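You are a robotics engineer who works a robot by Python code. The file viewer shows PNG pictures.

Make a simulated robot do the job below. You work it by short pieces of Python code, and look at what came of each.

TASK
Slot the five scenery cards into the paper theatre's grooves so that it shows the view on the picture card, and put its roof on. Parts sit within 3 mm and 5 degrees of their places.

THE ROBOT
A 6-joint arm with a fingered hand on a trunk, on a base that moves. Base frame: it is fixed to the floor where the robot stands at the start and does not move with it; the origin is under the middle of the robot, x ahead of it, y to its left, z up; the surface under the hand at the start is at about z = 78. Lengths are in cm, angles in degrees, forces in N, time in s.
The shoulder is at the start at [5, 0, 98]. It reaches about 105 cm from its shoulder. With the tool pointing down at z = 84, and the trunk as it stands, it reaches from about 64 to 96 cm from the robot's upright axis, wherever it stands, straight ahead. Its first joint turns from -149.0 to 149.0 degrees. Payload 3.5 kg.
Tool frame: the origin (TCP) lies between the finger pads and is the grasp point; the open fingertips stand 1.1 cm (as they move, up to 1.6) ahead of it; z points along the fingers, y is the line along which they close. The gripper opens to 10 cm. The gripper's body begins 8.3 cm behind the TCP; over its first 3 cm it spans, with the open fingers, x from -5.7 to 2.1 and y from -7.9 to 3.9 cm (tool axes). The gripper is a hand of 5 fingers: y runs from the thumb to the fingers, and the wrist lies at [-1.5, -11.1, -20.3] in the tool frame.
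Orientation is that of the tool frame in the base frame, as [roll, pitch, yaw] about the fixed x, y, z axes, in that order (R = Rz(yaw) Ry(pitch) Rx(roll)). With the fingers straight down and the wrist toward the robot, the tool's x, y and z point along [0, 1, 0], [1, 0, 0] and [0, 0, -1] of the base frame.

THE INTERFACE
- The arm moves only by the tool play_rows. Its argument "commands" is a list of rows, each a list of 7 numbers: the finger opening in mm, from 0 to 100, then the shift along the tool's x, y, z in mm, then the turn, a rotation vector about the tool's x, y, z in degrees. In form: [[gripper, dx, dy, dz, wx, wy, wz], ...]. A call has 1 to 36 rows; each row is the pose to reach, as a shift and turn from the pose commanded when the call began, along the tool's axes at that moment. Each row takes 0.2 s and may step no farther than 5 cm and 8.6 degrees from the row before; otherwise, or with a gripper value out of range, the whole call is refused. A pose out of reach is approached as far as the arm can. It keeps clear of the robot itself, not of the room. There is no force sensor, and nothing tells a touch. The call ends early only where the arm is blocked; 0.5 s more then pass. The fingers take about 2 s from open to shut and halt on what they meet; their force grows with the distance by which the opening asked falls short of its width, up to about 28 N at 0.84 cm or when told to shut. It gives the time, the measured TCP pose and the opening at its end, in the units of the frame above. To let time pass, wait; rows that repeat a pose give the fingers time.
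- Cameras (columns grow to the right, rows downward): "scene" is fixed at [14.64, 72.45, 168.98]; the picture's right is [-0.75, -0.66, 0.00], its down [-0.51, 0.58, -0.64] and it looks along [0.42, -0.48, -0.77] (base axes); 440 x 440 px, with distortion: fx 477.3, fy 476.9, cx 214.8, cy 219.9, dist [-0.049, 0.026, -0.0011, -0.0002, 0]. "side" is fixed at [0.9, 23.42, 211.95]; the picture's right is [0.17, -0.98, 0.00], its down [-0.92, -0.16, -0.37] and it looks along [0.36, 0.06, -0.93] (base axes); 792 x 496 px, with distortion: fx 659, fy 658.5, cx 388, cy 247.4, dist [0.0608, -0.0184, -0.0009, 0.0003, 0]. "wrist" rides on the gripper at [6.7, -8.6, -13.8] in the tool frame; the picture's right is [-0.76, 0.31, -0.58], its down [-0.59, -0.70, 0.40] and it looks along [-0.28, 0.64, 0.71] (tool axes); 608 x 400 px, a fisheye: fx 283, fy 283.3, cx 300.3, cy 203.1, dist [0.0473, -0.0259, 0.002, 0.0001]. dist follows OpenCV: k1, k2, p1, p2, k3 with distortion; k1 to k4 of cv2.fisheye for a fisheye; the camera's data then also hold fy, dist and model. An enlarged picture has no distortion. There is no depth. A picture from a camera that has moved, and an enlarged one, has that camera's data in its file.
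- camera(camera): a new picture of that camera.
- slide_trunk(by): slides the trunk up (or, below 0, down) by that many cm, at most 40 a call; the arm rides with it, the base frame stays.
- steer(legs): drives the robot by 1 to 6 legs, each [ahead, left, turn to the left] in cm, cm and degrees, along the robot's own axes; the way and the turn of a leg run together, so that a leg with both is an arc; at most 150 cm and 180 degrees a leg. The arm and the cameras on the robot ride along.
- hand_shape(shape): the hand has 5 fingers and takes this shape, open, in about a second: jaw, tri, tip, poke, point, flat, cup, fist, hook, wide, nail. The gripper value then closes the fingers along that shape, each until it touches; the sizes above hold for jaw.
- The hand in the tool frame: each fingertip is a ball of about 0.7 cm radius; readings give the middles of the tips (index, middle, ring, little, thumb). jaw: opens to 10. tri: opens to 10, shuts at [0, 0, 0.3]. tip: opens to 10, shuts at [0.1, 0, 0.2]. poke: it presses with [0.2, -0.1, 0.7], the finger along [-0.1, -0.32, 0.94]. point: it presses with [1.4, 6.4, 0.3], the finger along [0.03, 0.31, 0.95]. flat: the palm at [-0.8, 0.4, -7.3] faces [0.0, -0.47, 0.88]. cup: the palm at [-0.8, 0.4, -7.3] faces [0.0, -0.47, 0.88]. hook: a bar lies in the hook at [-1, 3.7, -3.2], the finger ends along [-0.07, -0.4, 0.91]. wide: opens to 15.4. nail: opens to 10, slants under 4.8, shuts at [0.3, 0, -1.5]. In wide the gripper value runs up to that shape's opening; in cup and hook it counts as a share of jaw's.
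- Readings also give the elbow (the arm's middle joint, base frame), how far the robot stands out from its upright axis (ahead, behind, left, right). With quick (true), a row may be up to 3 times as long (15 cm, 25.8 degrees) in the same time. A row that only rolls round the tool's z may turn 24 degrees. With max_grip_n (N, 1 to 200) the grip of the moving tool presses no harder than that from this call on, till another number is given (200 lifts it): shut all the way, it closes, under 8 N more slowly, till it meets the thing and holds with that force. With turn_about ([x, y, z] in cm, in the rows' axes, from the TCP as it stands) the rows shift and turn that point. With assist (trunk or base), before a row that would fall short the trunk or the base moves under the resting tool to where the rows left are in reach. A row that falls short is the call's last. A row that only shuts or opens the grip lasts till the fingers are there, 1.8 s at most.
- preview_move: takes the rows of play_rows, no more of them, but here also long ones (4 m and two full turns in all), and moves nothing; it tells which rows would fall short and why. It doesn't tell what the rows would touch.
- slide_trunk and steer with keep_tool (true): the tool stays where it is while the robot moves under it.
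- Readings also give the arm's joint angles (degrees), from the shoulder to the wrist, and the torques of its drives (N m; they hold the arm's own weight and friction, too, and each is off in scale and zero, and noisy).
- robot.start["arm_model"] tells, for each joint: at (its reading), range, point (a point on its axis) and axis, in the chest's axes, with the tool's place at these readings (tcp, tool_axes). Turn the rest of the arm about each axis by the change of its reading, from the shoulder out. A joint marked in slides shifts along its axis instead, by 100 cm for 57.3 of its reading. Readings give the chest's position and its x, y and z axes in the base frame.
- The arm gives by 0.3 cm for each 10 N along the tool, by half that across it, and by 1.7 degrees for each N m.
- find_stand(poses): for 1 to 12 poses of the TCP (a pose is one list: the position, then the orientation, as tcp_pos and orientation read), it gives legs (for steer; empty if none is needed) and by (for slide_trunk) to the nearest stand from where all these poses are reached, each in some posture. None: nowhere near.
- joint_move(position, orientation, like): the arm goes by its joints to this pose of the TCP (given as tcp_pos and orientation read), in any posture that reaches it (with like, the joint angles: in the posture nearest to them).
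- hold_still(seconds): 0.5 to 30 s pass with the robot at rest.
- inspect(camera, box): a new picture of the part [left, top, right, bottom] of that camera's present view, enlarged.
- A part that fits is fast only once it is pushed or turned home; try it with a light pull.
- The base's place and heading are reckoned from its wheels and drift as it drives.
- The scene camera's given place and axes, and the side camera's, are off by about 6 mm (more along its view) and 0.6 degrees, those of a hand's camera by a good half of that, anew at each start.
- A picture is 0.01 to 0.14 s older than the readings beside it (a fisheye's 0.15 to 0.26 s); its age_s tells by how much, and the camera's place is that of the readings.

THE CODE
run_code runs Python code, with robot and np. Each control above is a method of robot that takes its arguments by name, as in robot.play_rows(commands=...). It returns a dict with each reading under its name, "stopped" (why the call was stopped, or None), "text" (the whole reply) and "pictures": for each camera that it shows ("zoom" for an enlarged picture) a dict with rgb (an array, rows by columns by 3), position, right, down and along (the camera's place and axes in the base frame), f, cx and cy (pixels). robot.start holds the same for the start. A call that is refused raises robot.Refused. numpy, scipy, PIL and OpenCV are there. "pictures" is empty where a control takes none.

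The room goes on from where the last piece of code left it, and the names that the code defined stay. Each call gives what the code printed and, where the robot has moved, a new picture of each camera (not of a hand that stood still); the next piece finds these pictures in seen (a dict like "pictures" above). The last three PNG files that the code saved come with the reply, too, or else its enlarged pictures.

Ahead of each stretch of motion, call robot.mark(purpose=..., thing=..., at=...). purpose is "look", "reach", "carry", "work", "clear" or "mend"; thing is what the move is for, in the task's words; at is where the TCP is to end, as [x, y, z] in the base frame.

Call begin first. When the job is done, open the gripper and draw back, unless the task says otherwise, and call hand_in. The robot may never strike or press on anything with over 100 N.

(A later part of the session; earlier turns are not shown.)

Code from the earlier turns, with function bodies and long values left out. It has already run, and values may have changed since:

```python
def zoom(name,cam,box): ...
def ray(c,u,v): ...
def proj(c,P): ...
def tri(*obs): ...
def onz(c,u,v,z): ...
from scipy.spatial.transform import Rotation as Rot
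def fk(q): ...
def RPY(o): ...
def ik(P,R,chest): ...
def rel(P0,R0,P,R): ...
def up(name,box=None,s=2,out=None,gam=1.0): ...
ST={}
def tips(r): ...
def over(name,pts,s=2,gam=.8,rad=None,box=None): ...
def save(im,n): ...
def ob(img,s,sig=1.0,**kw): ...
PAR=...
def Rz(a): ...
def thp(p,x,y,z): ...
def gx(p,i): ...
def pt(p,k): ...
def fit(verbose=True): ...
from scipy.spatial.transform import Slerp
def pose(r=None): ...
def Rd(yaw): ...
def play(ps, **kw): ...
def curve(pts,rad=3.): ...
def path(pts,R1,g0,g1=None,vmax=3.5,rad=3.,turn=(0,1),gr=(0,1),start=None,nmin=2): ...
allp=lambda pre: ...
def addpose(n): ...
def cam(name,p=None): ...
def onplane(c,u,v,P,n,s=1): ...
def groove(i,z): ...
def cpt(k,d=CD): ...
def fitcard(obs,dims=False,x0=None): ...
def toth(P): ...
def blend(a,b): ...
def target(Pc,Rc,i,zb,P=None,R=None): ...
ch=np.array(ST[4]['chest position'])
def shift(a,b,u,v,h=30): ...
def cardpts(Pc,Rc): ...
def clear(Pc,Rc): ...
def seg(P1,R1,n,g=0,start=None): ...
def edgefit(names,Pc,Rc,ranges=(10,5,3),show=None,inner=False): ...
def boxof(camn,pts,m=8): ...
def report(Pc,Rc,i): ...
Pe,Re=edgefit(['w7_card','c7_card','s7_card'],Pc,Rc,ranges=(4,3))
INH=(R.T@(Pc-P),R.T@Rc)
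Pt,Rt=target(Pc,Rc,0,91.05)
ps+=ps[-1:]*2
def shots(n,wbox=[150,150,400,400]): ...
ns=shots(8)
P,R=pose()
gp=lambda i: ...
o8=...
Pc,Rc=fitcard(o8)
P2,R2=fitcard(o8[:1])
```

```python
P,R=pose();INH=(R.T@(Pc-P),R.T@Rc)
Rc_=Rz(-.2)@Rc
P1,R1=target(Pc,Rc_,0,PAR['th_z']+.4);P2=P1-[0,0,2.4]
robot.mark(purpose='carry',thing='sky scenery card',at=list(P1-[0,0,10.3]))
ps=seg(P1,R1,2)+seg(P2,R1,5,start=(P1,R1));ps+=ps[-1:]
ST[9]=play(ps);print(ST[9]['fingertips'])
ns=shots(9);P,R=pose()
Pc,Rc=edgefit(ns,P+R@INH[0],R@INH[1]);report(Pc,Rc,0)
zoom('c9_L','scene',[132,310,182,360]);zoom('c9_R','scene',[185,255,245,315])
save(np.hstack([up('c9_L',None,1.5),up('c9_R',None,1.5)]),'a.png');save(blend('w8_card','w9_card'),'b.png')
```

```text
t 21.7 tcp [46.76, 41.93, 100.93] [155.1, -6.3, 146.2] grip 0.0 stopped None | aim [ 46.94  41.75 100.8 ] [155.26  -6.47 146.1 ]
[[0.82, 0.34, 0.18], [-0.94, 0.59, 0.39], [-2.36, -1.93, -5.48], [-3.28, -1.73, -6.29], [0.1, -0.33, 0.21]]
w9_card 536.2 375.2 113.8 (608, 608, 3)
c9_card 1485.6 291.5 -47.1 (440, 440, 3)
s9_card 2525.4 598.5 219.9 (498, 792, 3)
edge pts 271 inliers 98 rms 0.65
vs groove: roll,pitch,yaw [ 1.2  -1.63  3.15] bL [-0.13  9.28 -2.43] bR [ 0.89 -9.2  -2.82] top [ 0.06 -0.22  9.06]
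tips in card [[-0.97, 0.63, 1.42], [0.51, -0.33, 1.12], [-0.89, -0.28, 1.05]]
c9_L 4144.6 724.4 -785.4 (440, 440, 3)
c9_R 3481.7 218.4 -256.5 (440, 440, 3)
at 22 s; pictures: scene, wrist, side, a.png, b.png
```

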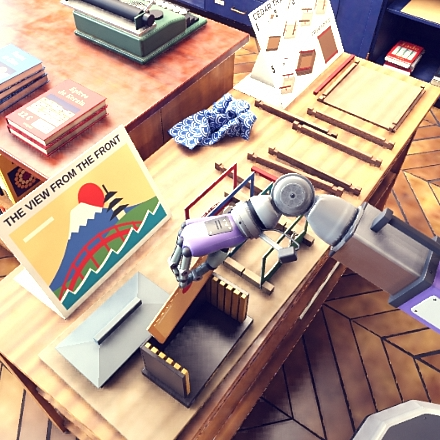

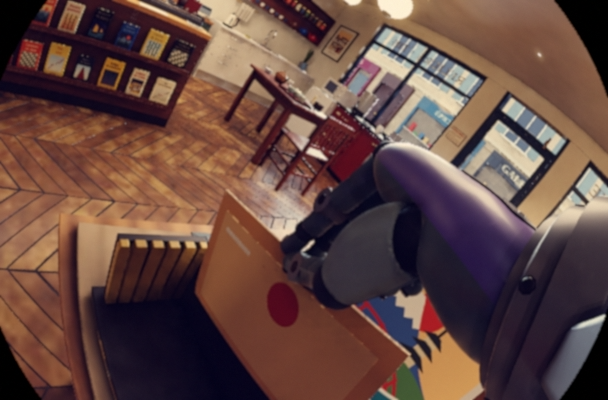

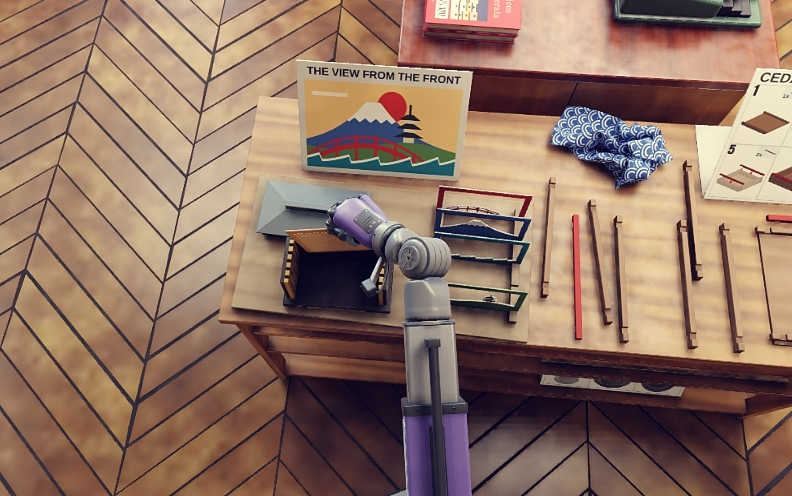

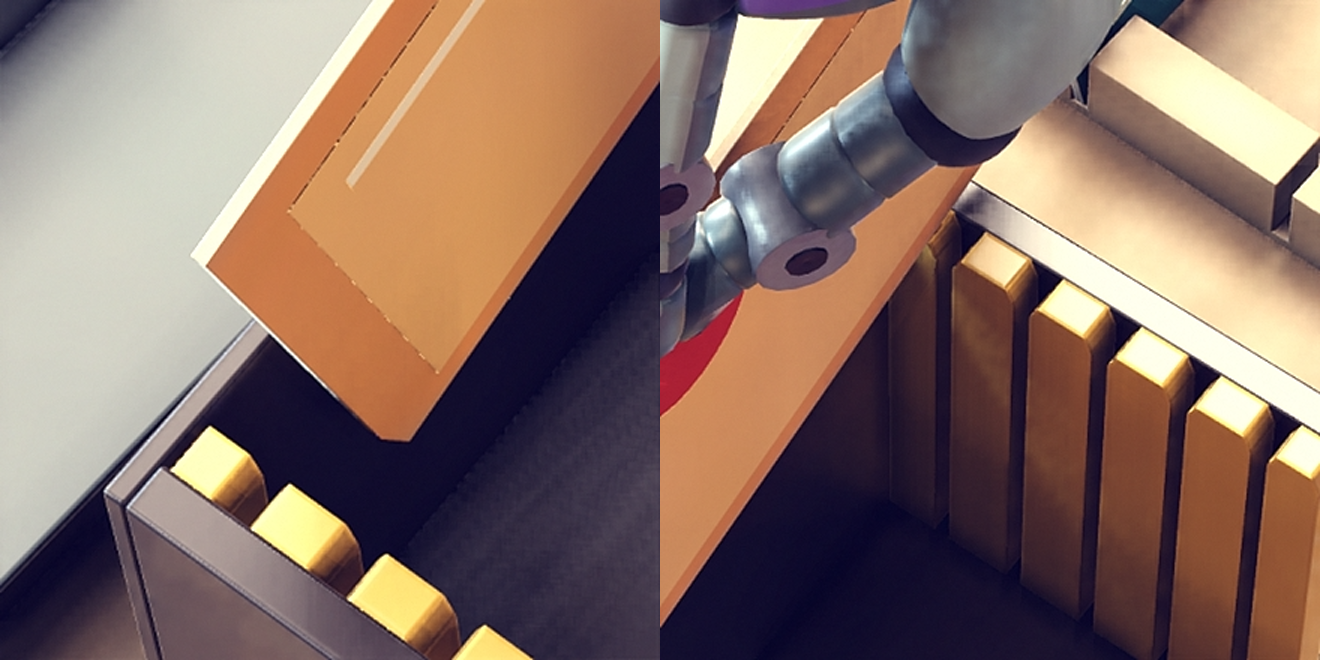

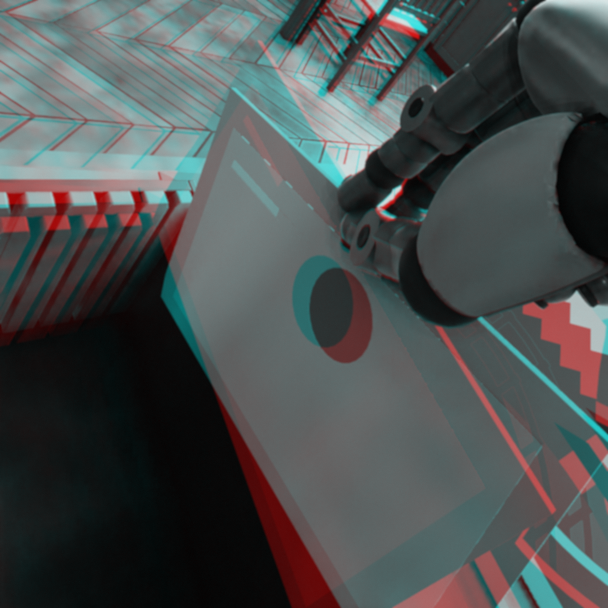

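```python
zoom('w9_card','wrist',[170,170,420,400])
up('w9_card',None,2,'a.png',.7);up('c9_card',None,3,'b.png',.8);up('s9_card',None,2,'c.png',.8);print(ST[9]['text'])
```

```text
w9_card 542.4 319.0 97.0 (608, 608, 3)
time: 21.7
tcp_pos: [46.76, 41.93, 100.93]
orientation: [155.1, -6.3, 146.2]
grip_width: 0.0
shape: tri
fingertips: [[0.82, 0.34, 0.18], [-0.94, 0.59, 0.39], [-2.36, -1.93, -5.48], [-3.28, -1.73, -6.29], [0.1, -0.33, 0.21]]
joint angles: [-13.4, 107.0, 0.0, 5.7, 45.8, -63.0, -44.2]
joint torques: [1.29, 15.44, 0.62, 4.77, -0.19, 0.35, -0.3]
elbow: [27.97, 22.68, 112.06]
joints allow a turn about the tool's z of: [150.0, -40.0]
trunk travel left (down, up): [-47.5, 23.5]
robot x, y, heading: [-21.49, 12.09, -0.3]
stands out: [73.4, 34.5, 32.2, 31.3]
chest position: [-20.21, 12.09, 98.02]
chest axes: [[0.9999, -0.0029, -0.013], [0.0029, 1.0, -0.0013], [0.013, 0.0013, 0.9999]]
at 22 s; pictures: a.png, b.png, c.png
```

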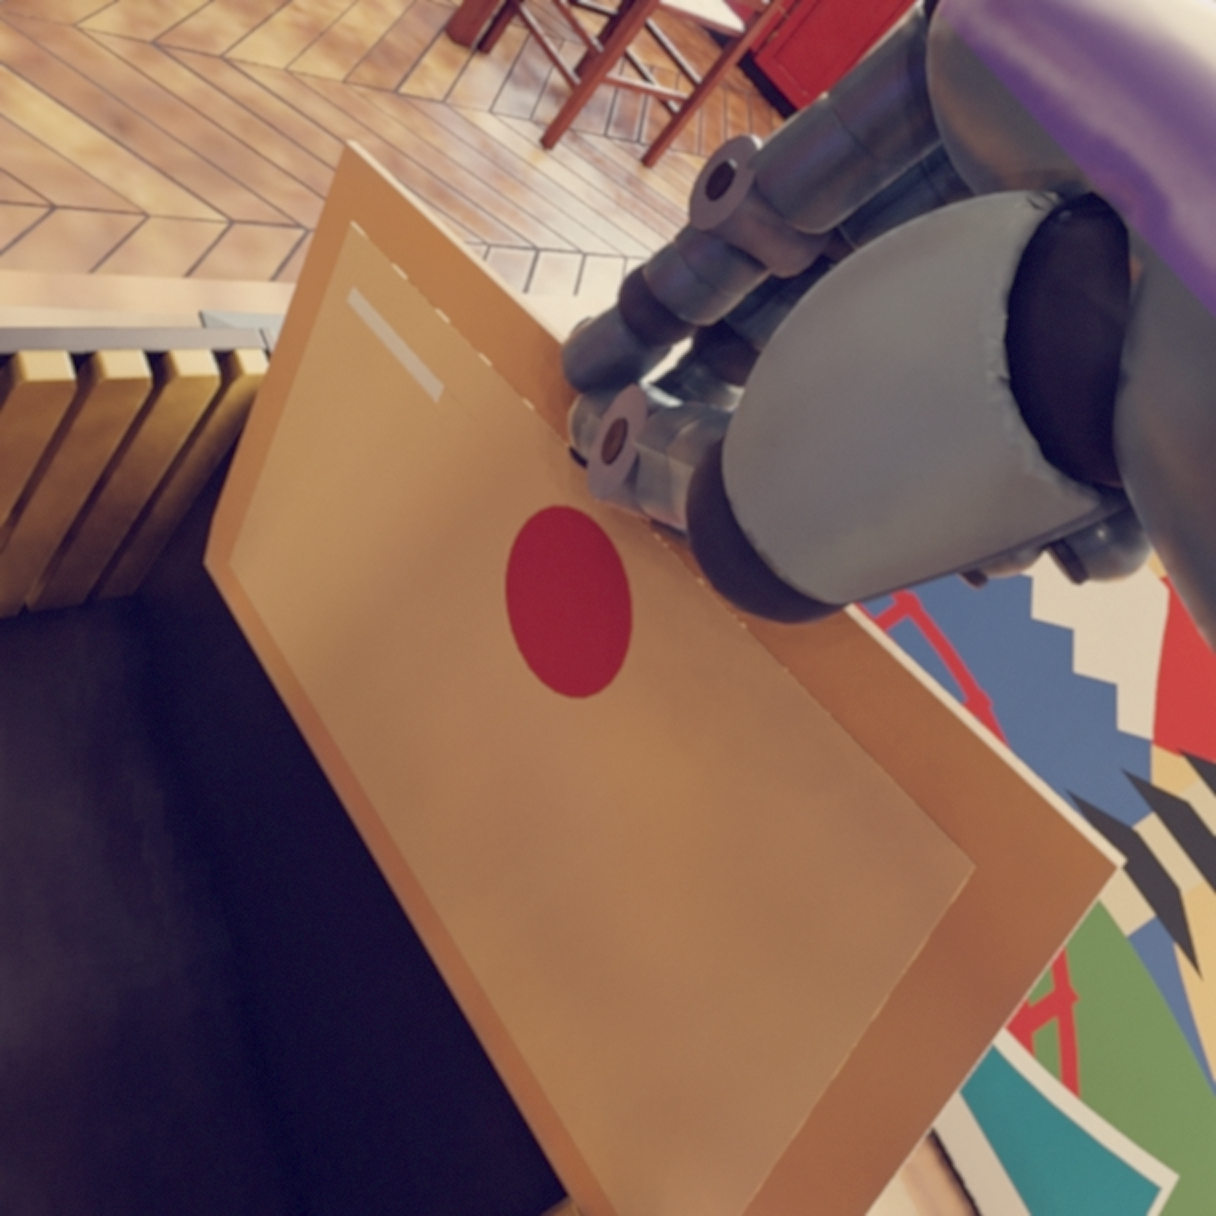

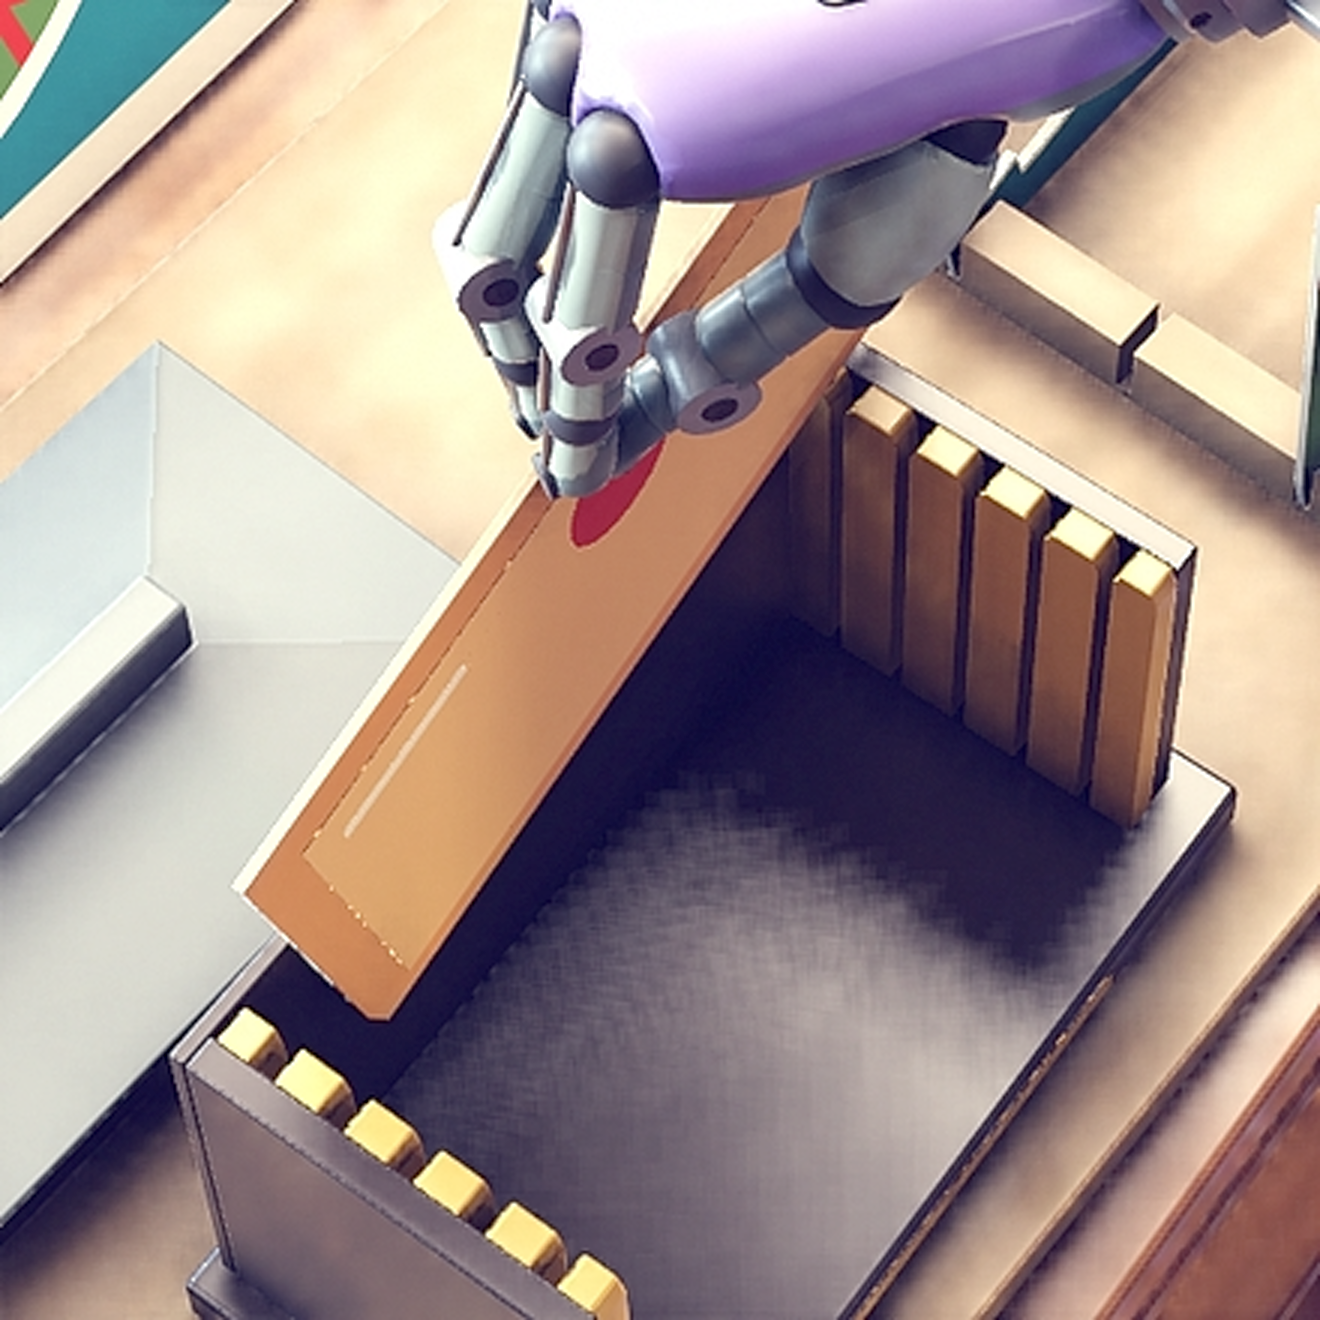

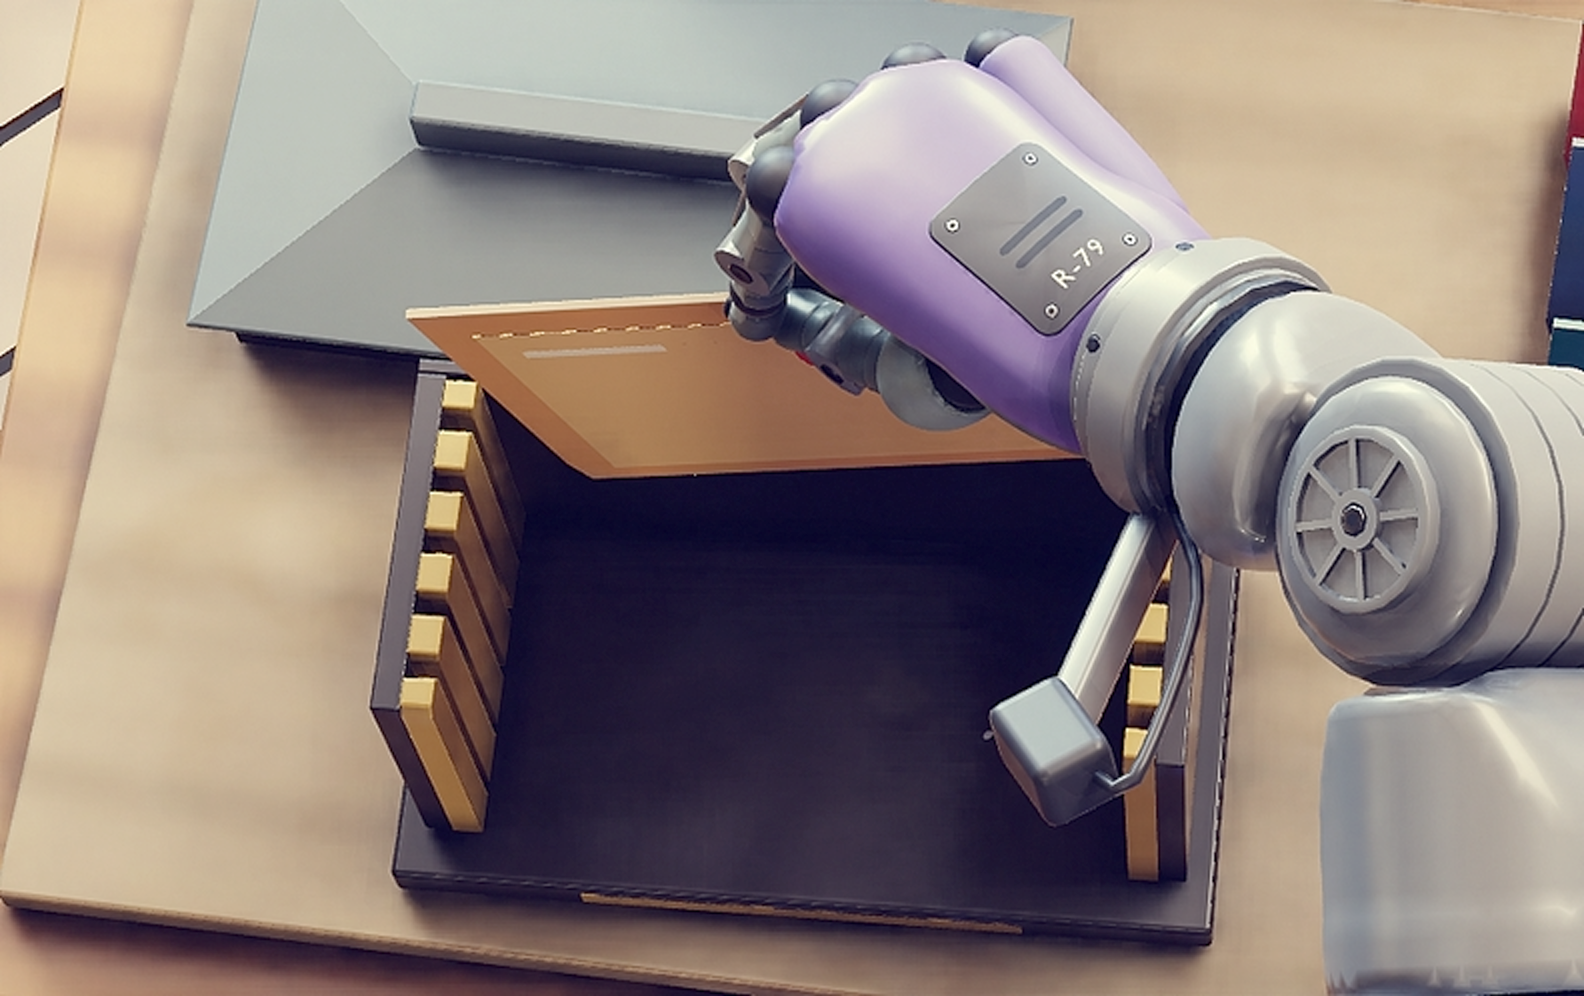

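```python
o9=[('w9_card',2,dict(TL=(348,141),TR=(1118,868),iTL=(352,221),iTR=(976,867),iBL=(229,568),bL=(204,562),cL=(214,519))),
('c9_card',3,dict(TL=(244,891),iTL=(303,853),iBL=(406,968),bL=(389,1020),cL=(367,1018))),
('s9_card',2,dict(TL=(406,318),iTL=(473,337),iBL=(615,468),bL=(593,479)))]
Pc,Rc=fitcard(o9);report(Pc,Rc,0)
for k in ST: print(k,ST[k]['joint torques'],ST[k]['joint angles'])
print(tips(ST[9]))
```

```text
card [ 47.24  42.73 100.33 -15.37  -1.75   6.92] rms 0.9037947506320858
iBL [-0.6  -3.02]
vs groove: roll,pitch,yaw [-15.37  -1.75   1.07] bL [ 0.27  6.09 -3.93] bR [  0.46 -11.76   0.98] top [-0.04  0.26  9.8 ]
tips in card [[-0.92, -0.1, 0.7], [0.59, -0.88, 0.15], [-0.81, -0.86, 0.08]]
1 [-1.15, 18.55, 0.23, 12.12, 0.16, 0.86, -0.13] [-3.3, 122.5, 0.0, 10.9, -2.1, -84.8, 2.8]
2 [-0.96, 17.66, 0.43, 6.3, 0.25, 0.81, -0.14] [-0.2, 109.3, 0.0, 4.3, 2.0, -71.6, -3.2]
3 [-1.14, 17.21, 0.01, 4.78, 0.29, 0.85, -0.13] [0.1, 104.8, 0.0, 3.7, 2.3, -67.1, -3.7]
4 [-1.01, 18.9, 0.29, 8.51, -0.09, 0.92, -0.13] [-28.3, 113.9, 0.0, 9.1, -13.6, -78.7, 20.8]
5 [-1.0, 18.72, 0.22, 8.75, -0.1, 0.88, -0.13] [-28.3, 113.9, 0.0, 9.1, -13.6, -78.7, 20.8]
6 [-0.67, 18.2, 0.38, 8.41, 0.25, 1.1, -0.23] [-25.0, 113.8, 0.0, 6.9, -2.5, -67.7, 8.2]
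7 [-0.58, 17.5, 0.85, 7.58, 0.89, 0.91, -0.17] [-16.3, 110.5, 0.0, 4.3, 34.3, -55.0, -30.4]
8 [-1.23, 19.01, 0.51, 6.28, 1.1, 0.78, -0.1] [-13.3, 109.1, 0.0, 6.0, 45.1, -64.0, -43.4]
9 [1.29, 15.44, 0.62, 4.77, -0.19, 0.35, -0.3] [-13.4, 107.0, 0.0, 5.7, 45.8, -63.0, -44.2]
[[ 46.29  42.7  101.  ]
 [ 47.92  42.   100.72]
 [ 46.83  37.   104.8 ]
 [ 47.58  36.31 105.52]
 [ 46.53  41.83 100.61]]
at 22 s; pictures: none, as the robot has not moved
```

```python
P,R=pose();INH=(R.T@(Pc-P),R.T@Rc)
Pt,Rt=target(Pc,Rc,0,PAR['th_z']+1.0)
robot.mark(purpose='mend',thing='sky scenery card',at=list(Pt))
sl=Slerp([0,1],Rot.from_matrix([R,Rt]));ps=[]
for u,v in zip([.1,.28,.5,.7,.86,.96,1,1,1],[0,.04,.16,.36,.6,.8,.94,1,1]):
    ps.append((0,P+(Pt-P)*[v,v,u],sl(v).as_matrix()))
for g,p,r_ in ps: print(clear(p+r_@INH[0],r_@INH[1]),end='')
ps+=ps[-1:]
print(Pt,Rot.from_matrix(Rt).as_euler('xyz',degrees=True),ik(Pt,Rt,ch)[0],ik(Pt-[0,0,10.5],Rt,ch)[0])
print(robot.preview_move(commands=[[0]+rel(P,R,Pt,Rt),[0]+rel(P,R,Pt-[0,0,10.5],Rt)])['text'])
Pf=Pt-[0,0,10.8]
for nm,l in dict(cam=[6.7,-8.6,-13.8],wrist=[-1.5,-11.1,-20.3],b1=[-5.7,-7.9,-8.3],b2=[2.1,-7.9,-8.3],b3=[-5.7,-7.9,-11.3],ring=[-2.36,-1.93,-5.48],thumbmcp=[0,-4.5,-4]).items(): print(nm,toth(Pf+Rt@np.array(l))[0])
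```

```text
[0.82 1.48 0.44][0.86 1.53 0.84][0.92 1.43 1.24][1.01 1.08 1.43][1.12 0.66 1.43][1.25 0.42 1.31][1.48 0.84 1.13][1.59 1.   1.  ][1.59 1.   1.  ][ 46.84  41.55 103.63] [144.12 -17.45 147.65] [ -9.91 104.68   0.     5.36  61.34 -60.87 -43.98] [ -9.9   94.16   0.     4.37  67.15 -56.29 -55.09]
every row is in reach
fingertips at the last pose, as now bent (base frame): [[46.6, 42.2, 93.4], [48.0, 41.6, 92.7], [47.1, 35.8, 95.5], [47.9, 34.9, 96.0], [46.7, 41.4, 92.7]]
cam [-10.03  -9.89 100.7 ]
wrist [ -6.59 -20.02 101.86]
b1 [  0.66 -13.48  93.12]
b2 [-5.19 -8.88 95.46]
b3 [  0.14 -15.31  95.44]
ring [ 2.46 -6.63 95.28]
thumbmcp [-0.7  -5.69 93.4 ]
at 22 s; pictures: scene, wrist, side
```

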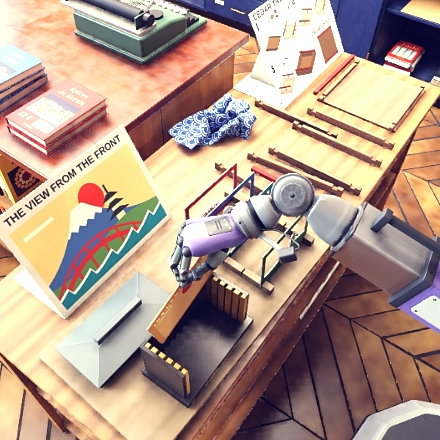

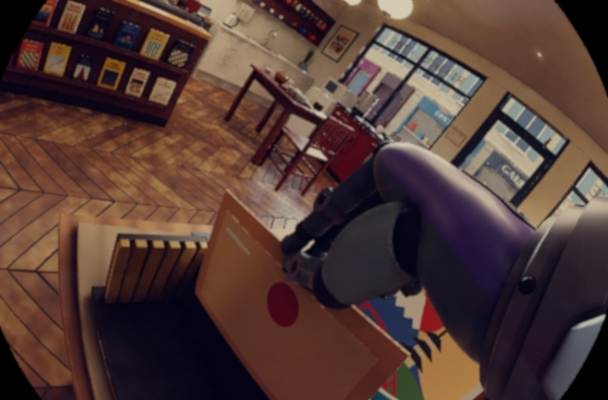

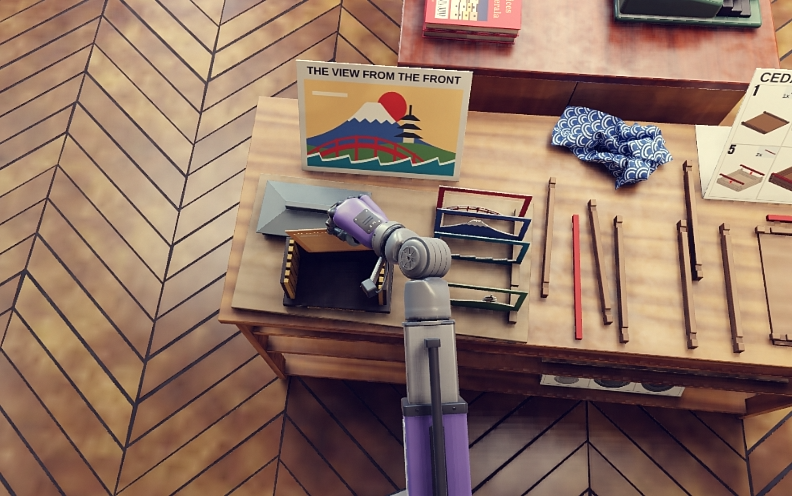

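```python
ST[10]=play(ps);print(ST[10]['fingertips'],ST[10]['joint torques'])
ns=shots(10,[170,170,420,400]);P,R=pose()
Pc,Rc=edgefit(ns,P+R@INH[0],R@INH[1],ranges=(14,8,4,3),show=['a.png','b.png','c.png']);report(Pc,Rc,0)
```

```text
t 23.8 tcp [46.95, 41.51, 103.56] [144.3, -17.5, 147.6] grip 0.0 stopped None | aim [ 46.84  41.55 103.63] [144.12 -17.45 147.65]
[[0.82, 0.34, 0.18], [-0.91, 0.43, 0.33], [-2.36, -1.93, -5.48], [-3.28, -1.73, -6.29], [-0.02, -0.41, 0.23]] [-1.19, 18.63, 0.32, 5.24, 1.29, 0.61, -0.15]
w10_card 542.4 319.0 97.0 (608, 608, 3)
c10_card 1485.6 291.5 -47.1 (440, 440, 3)
s10_card 2525.4 598.5 219.9 (498, 792, 3)
edge pts 415 inliers 309 rms 0.34
vs groove: roll,pitch,yaw [ 6.15 -0.3   1.29] bL [-0.13 10.23  1.81] bR [ 0.3  -8.17 -0.17] top [ 0.05 -0.22 12.45]
tips in card [[-0.87, 0.18, 0.87], [0.49, -0.79, 0.38], [-0.73, -0.76, 0.26]]
at 24 s; pictures: scene, wrist, side, a.png, b.png, c.png
```

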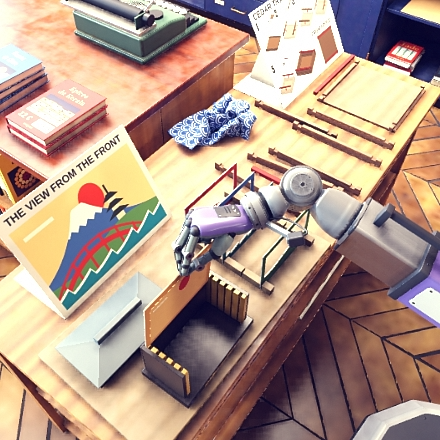

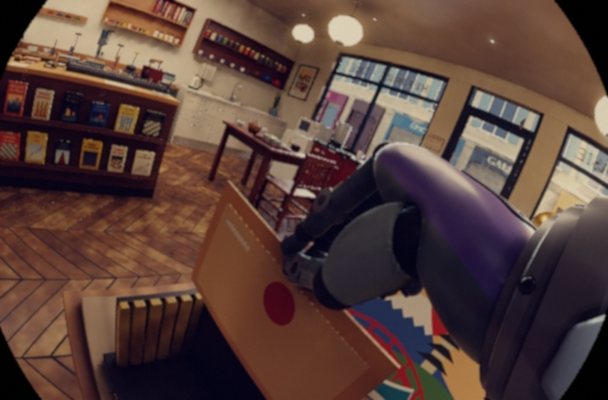

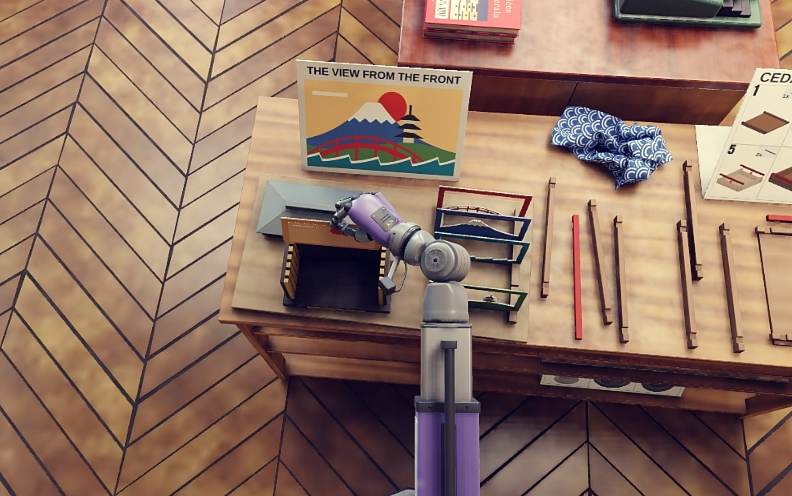

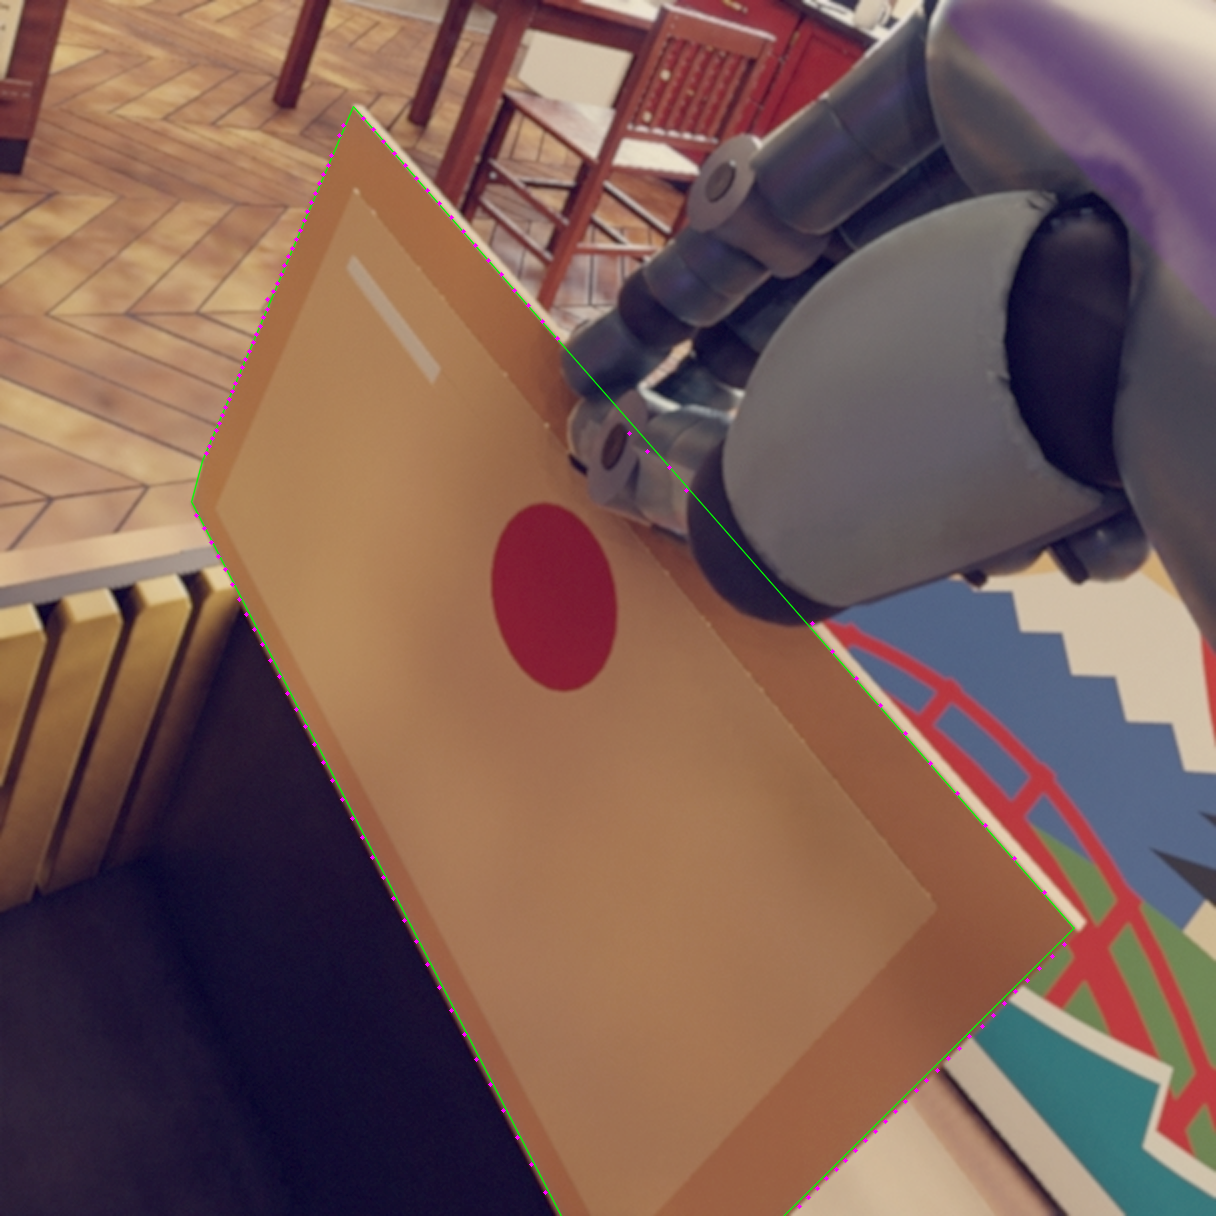

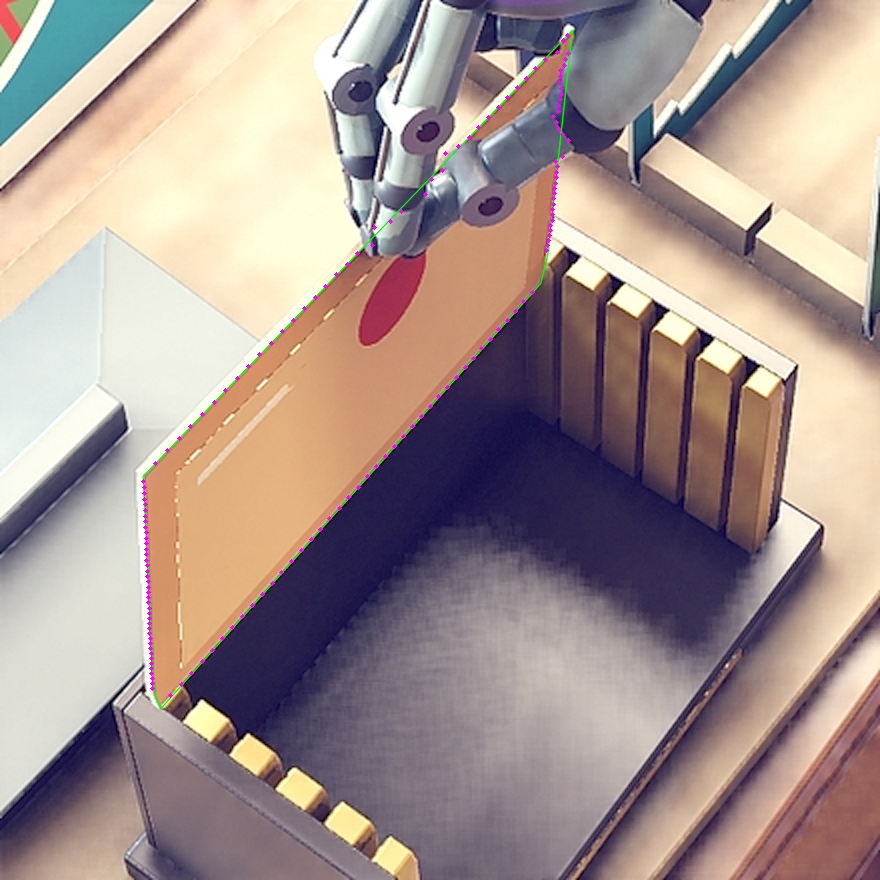

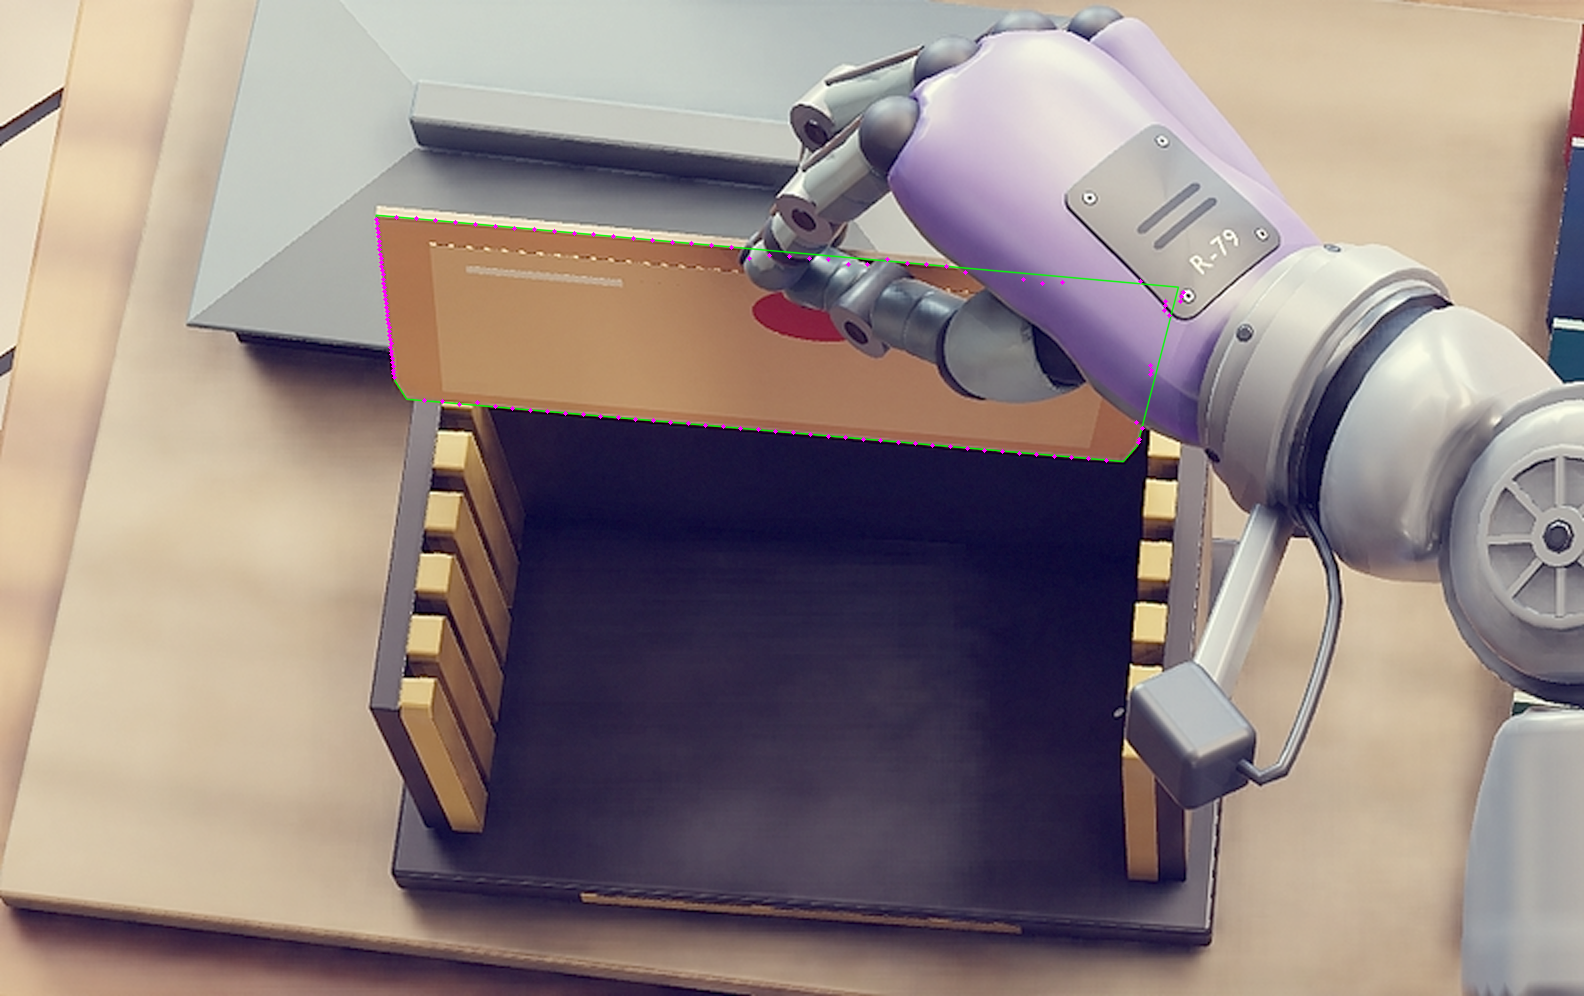

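```python
def hover(i,dz,n=4):
    global INH
    P,R=pose();INH=(R.T@(Pc-P),R.T@Rc)
    Pt,Rt=target(Pc,Rc,i,PAR['th_z']+dz)
    ps=seg(Pt,Rt,n);ps+=ps[-1:]*2
    r=play(ps);print(r['fingertips'],r['joint torques']);return r
def measure(n,i,wbox=[170,170,420,400],ranges=(8,4,3),show=['a.png','b.png','c.png'],inner=False):
    global Pc,Rc
    ns=shots(n,wbox);P,R=pose()
    Pc,Rc=edgefit(ns,P+R@INH[0],R@INH[1],ranges=ranges,show=show,inner=inner);report(Pc,Rc,i)
    p,r=edgefit(ns[1:],Pc,Rc,ranges=(3,),inner=inner);report(p,r,i)
    return p,r
ST[11]=hover(0,.8)
measure(11,0);
```

```text
t 25.5 tcp [47.0, 41.83, 103.66] [149.3, -13.6, 145.1] grip 0.0 stopped None | aim [ 46.85  41.8  103.68] [149.38 -13.75 144.93]
[[0.81, 0.56, 0.1], [-0.76, 0.35, 0.42], [-2.36, -1.93, -5.48], [-3.28, -1.73, -6.29], [-0.02, -0.63, 0.33]] [-0.87, 18.09, 0.46, 5.96, 1.18, 0.77, -0.18]
w11_card 542.4 319.0 97.0 (608, 608, 3)
c11_card 1485.6 291.5 -47.1 (440, 440, 3)
s11_card 2525.4 598.5 219.9 (498, 792, 3)
edge pts 396 inliers 254 rms 0.42
vs groove: roll,pitch,yaw [0.22 1.1  3.31] bL [-0.75  9.27  0.68] bR [ 0.32 -9.21  0.61] top [ 0.01  0.   12.34]
tips in card [[-0.6, 0.31, 1.16], [0.44, -0.71, 0.44], [-0.77, -0.78, 0.18]]
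edge pts 289 inliers 229 rms 0.28
vs groove: roll,pitch,yaw [-0.14  1.14  3.27] bL [-0.76  9.22  0.66] bR [ 0.3  -9.26  0.7 ] top [ 0.    0.02 12.37]
tips in card [[-0.59, 0.28, 1.13], [0.44, -0.73, 0.41], [-0.76, -0.8, 0.15]]
at 26 s; pictures: scene, wrist, side, a.png, b.png, c.png
```

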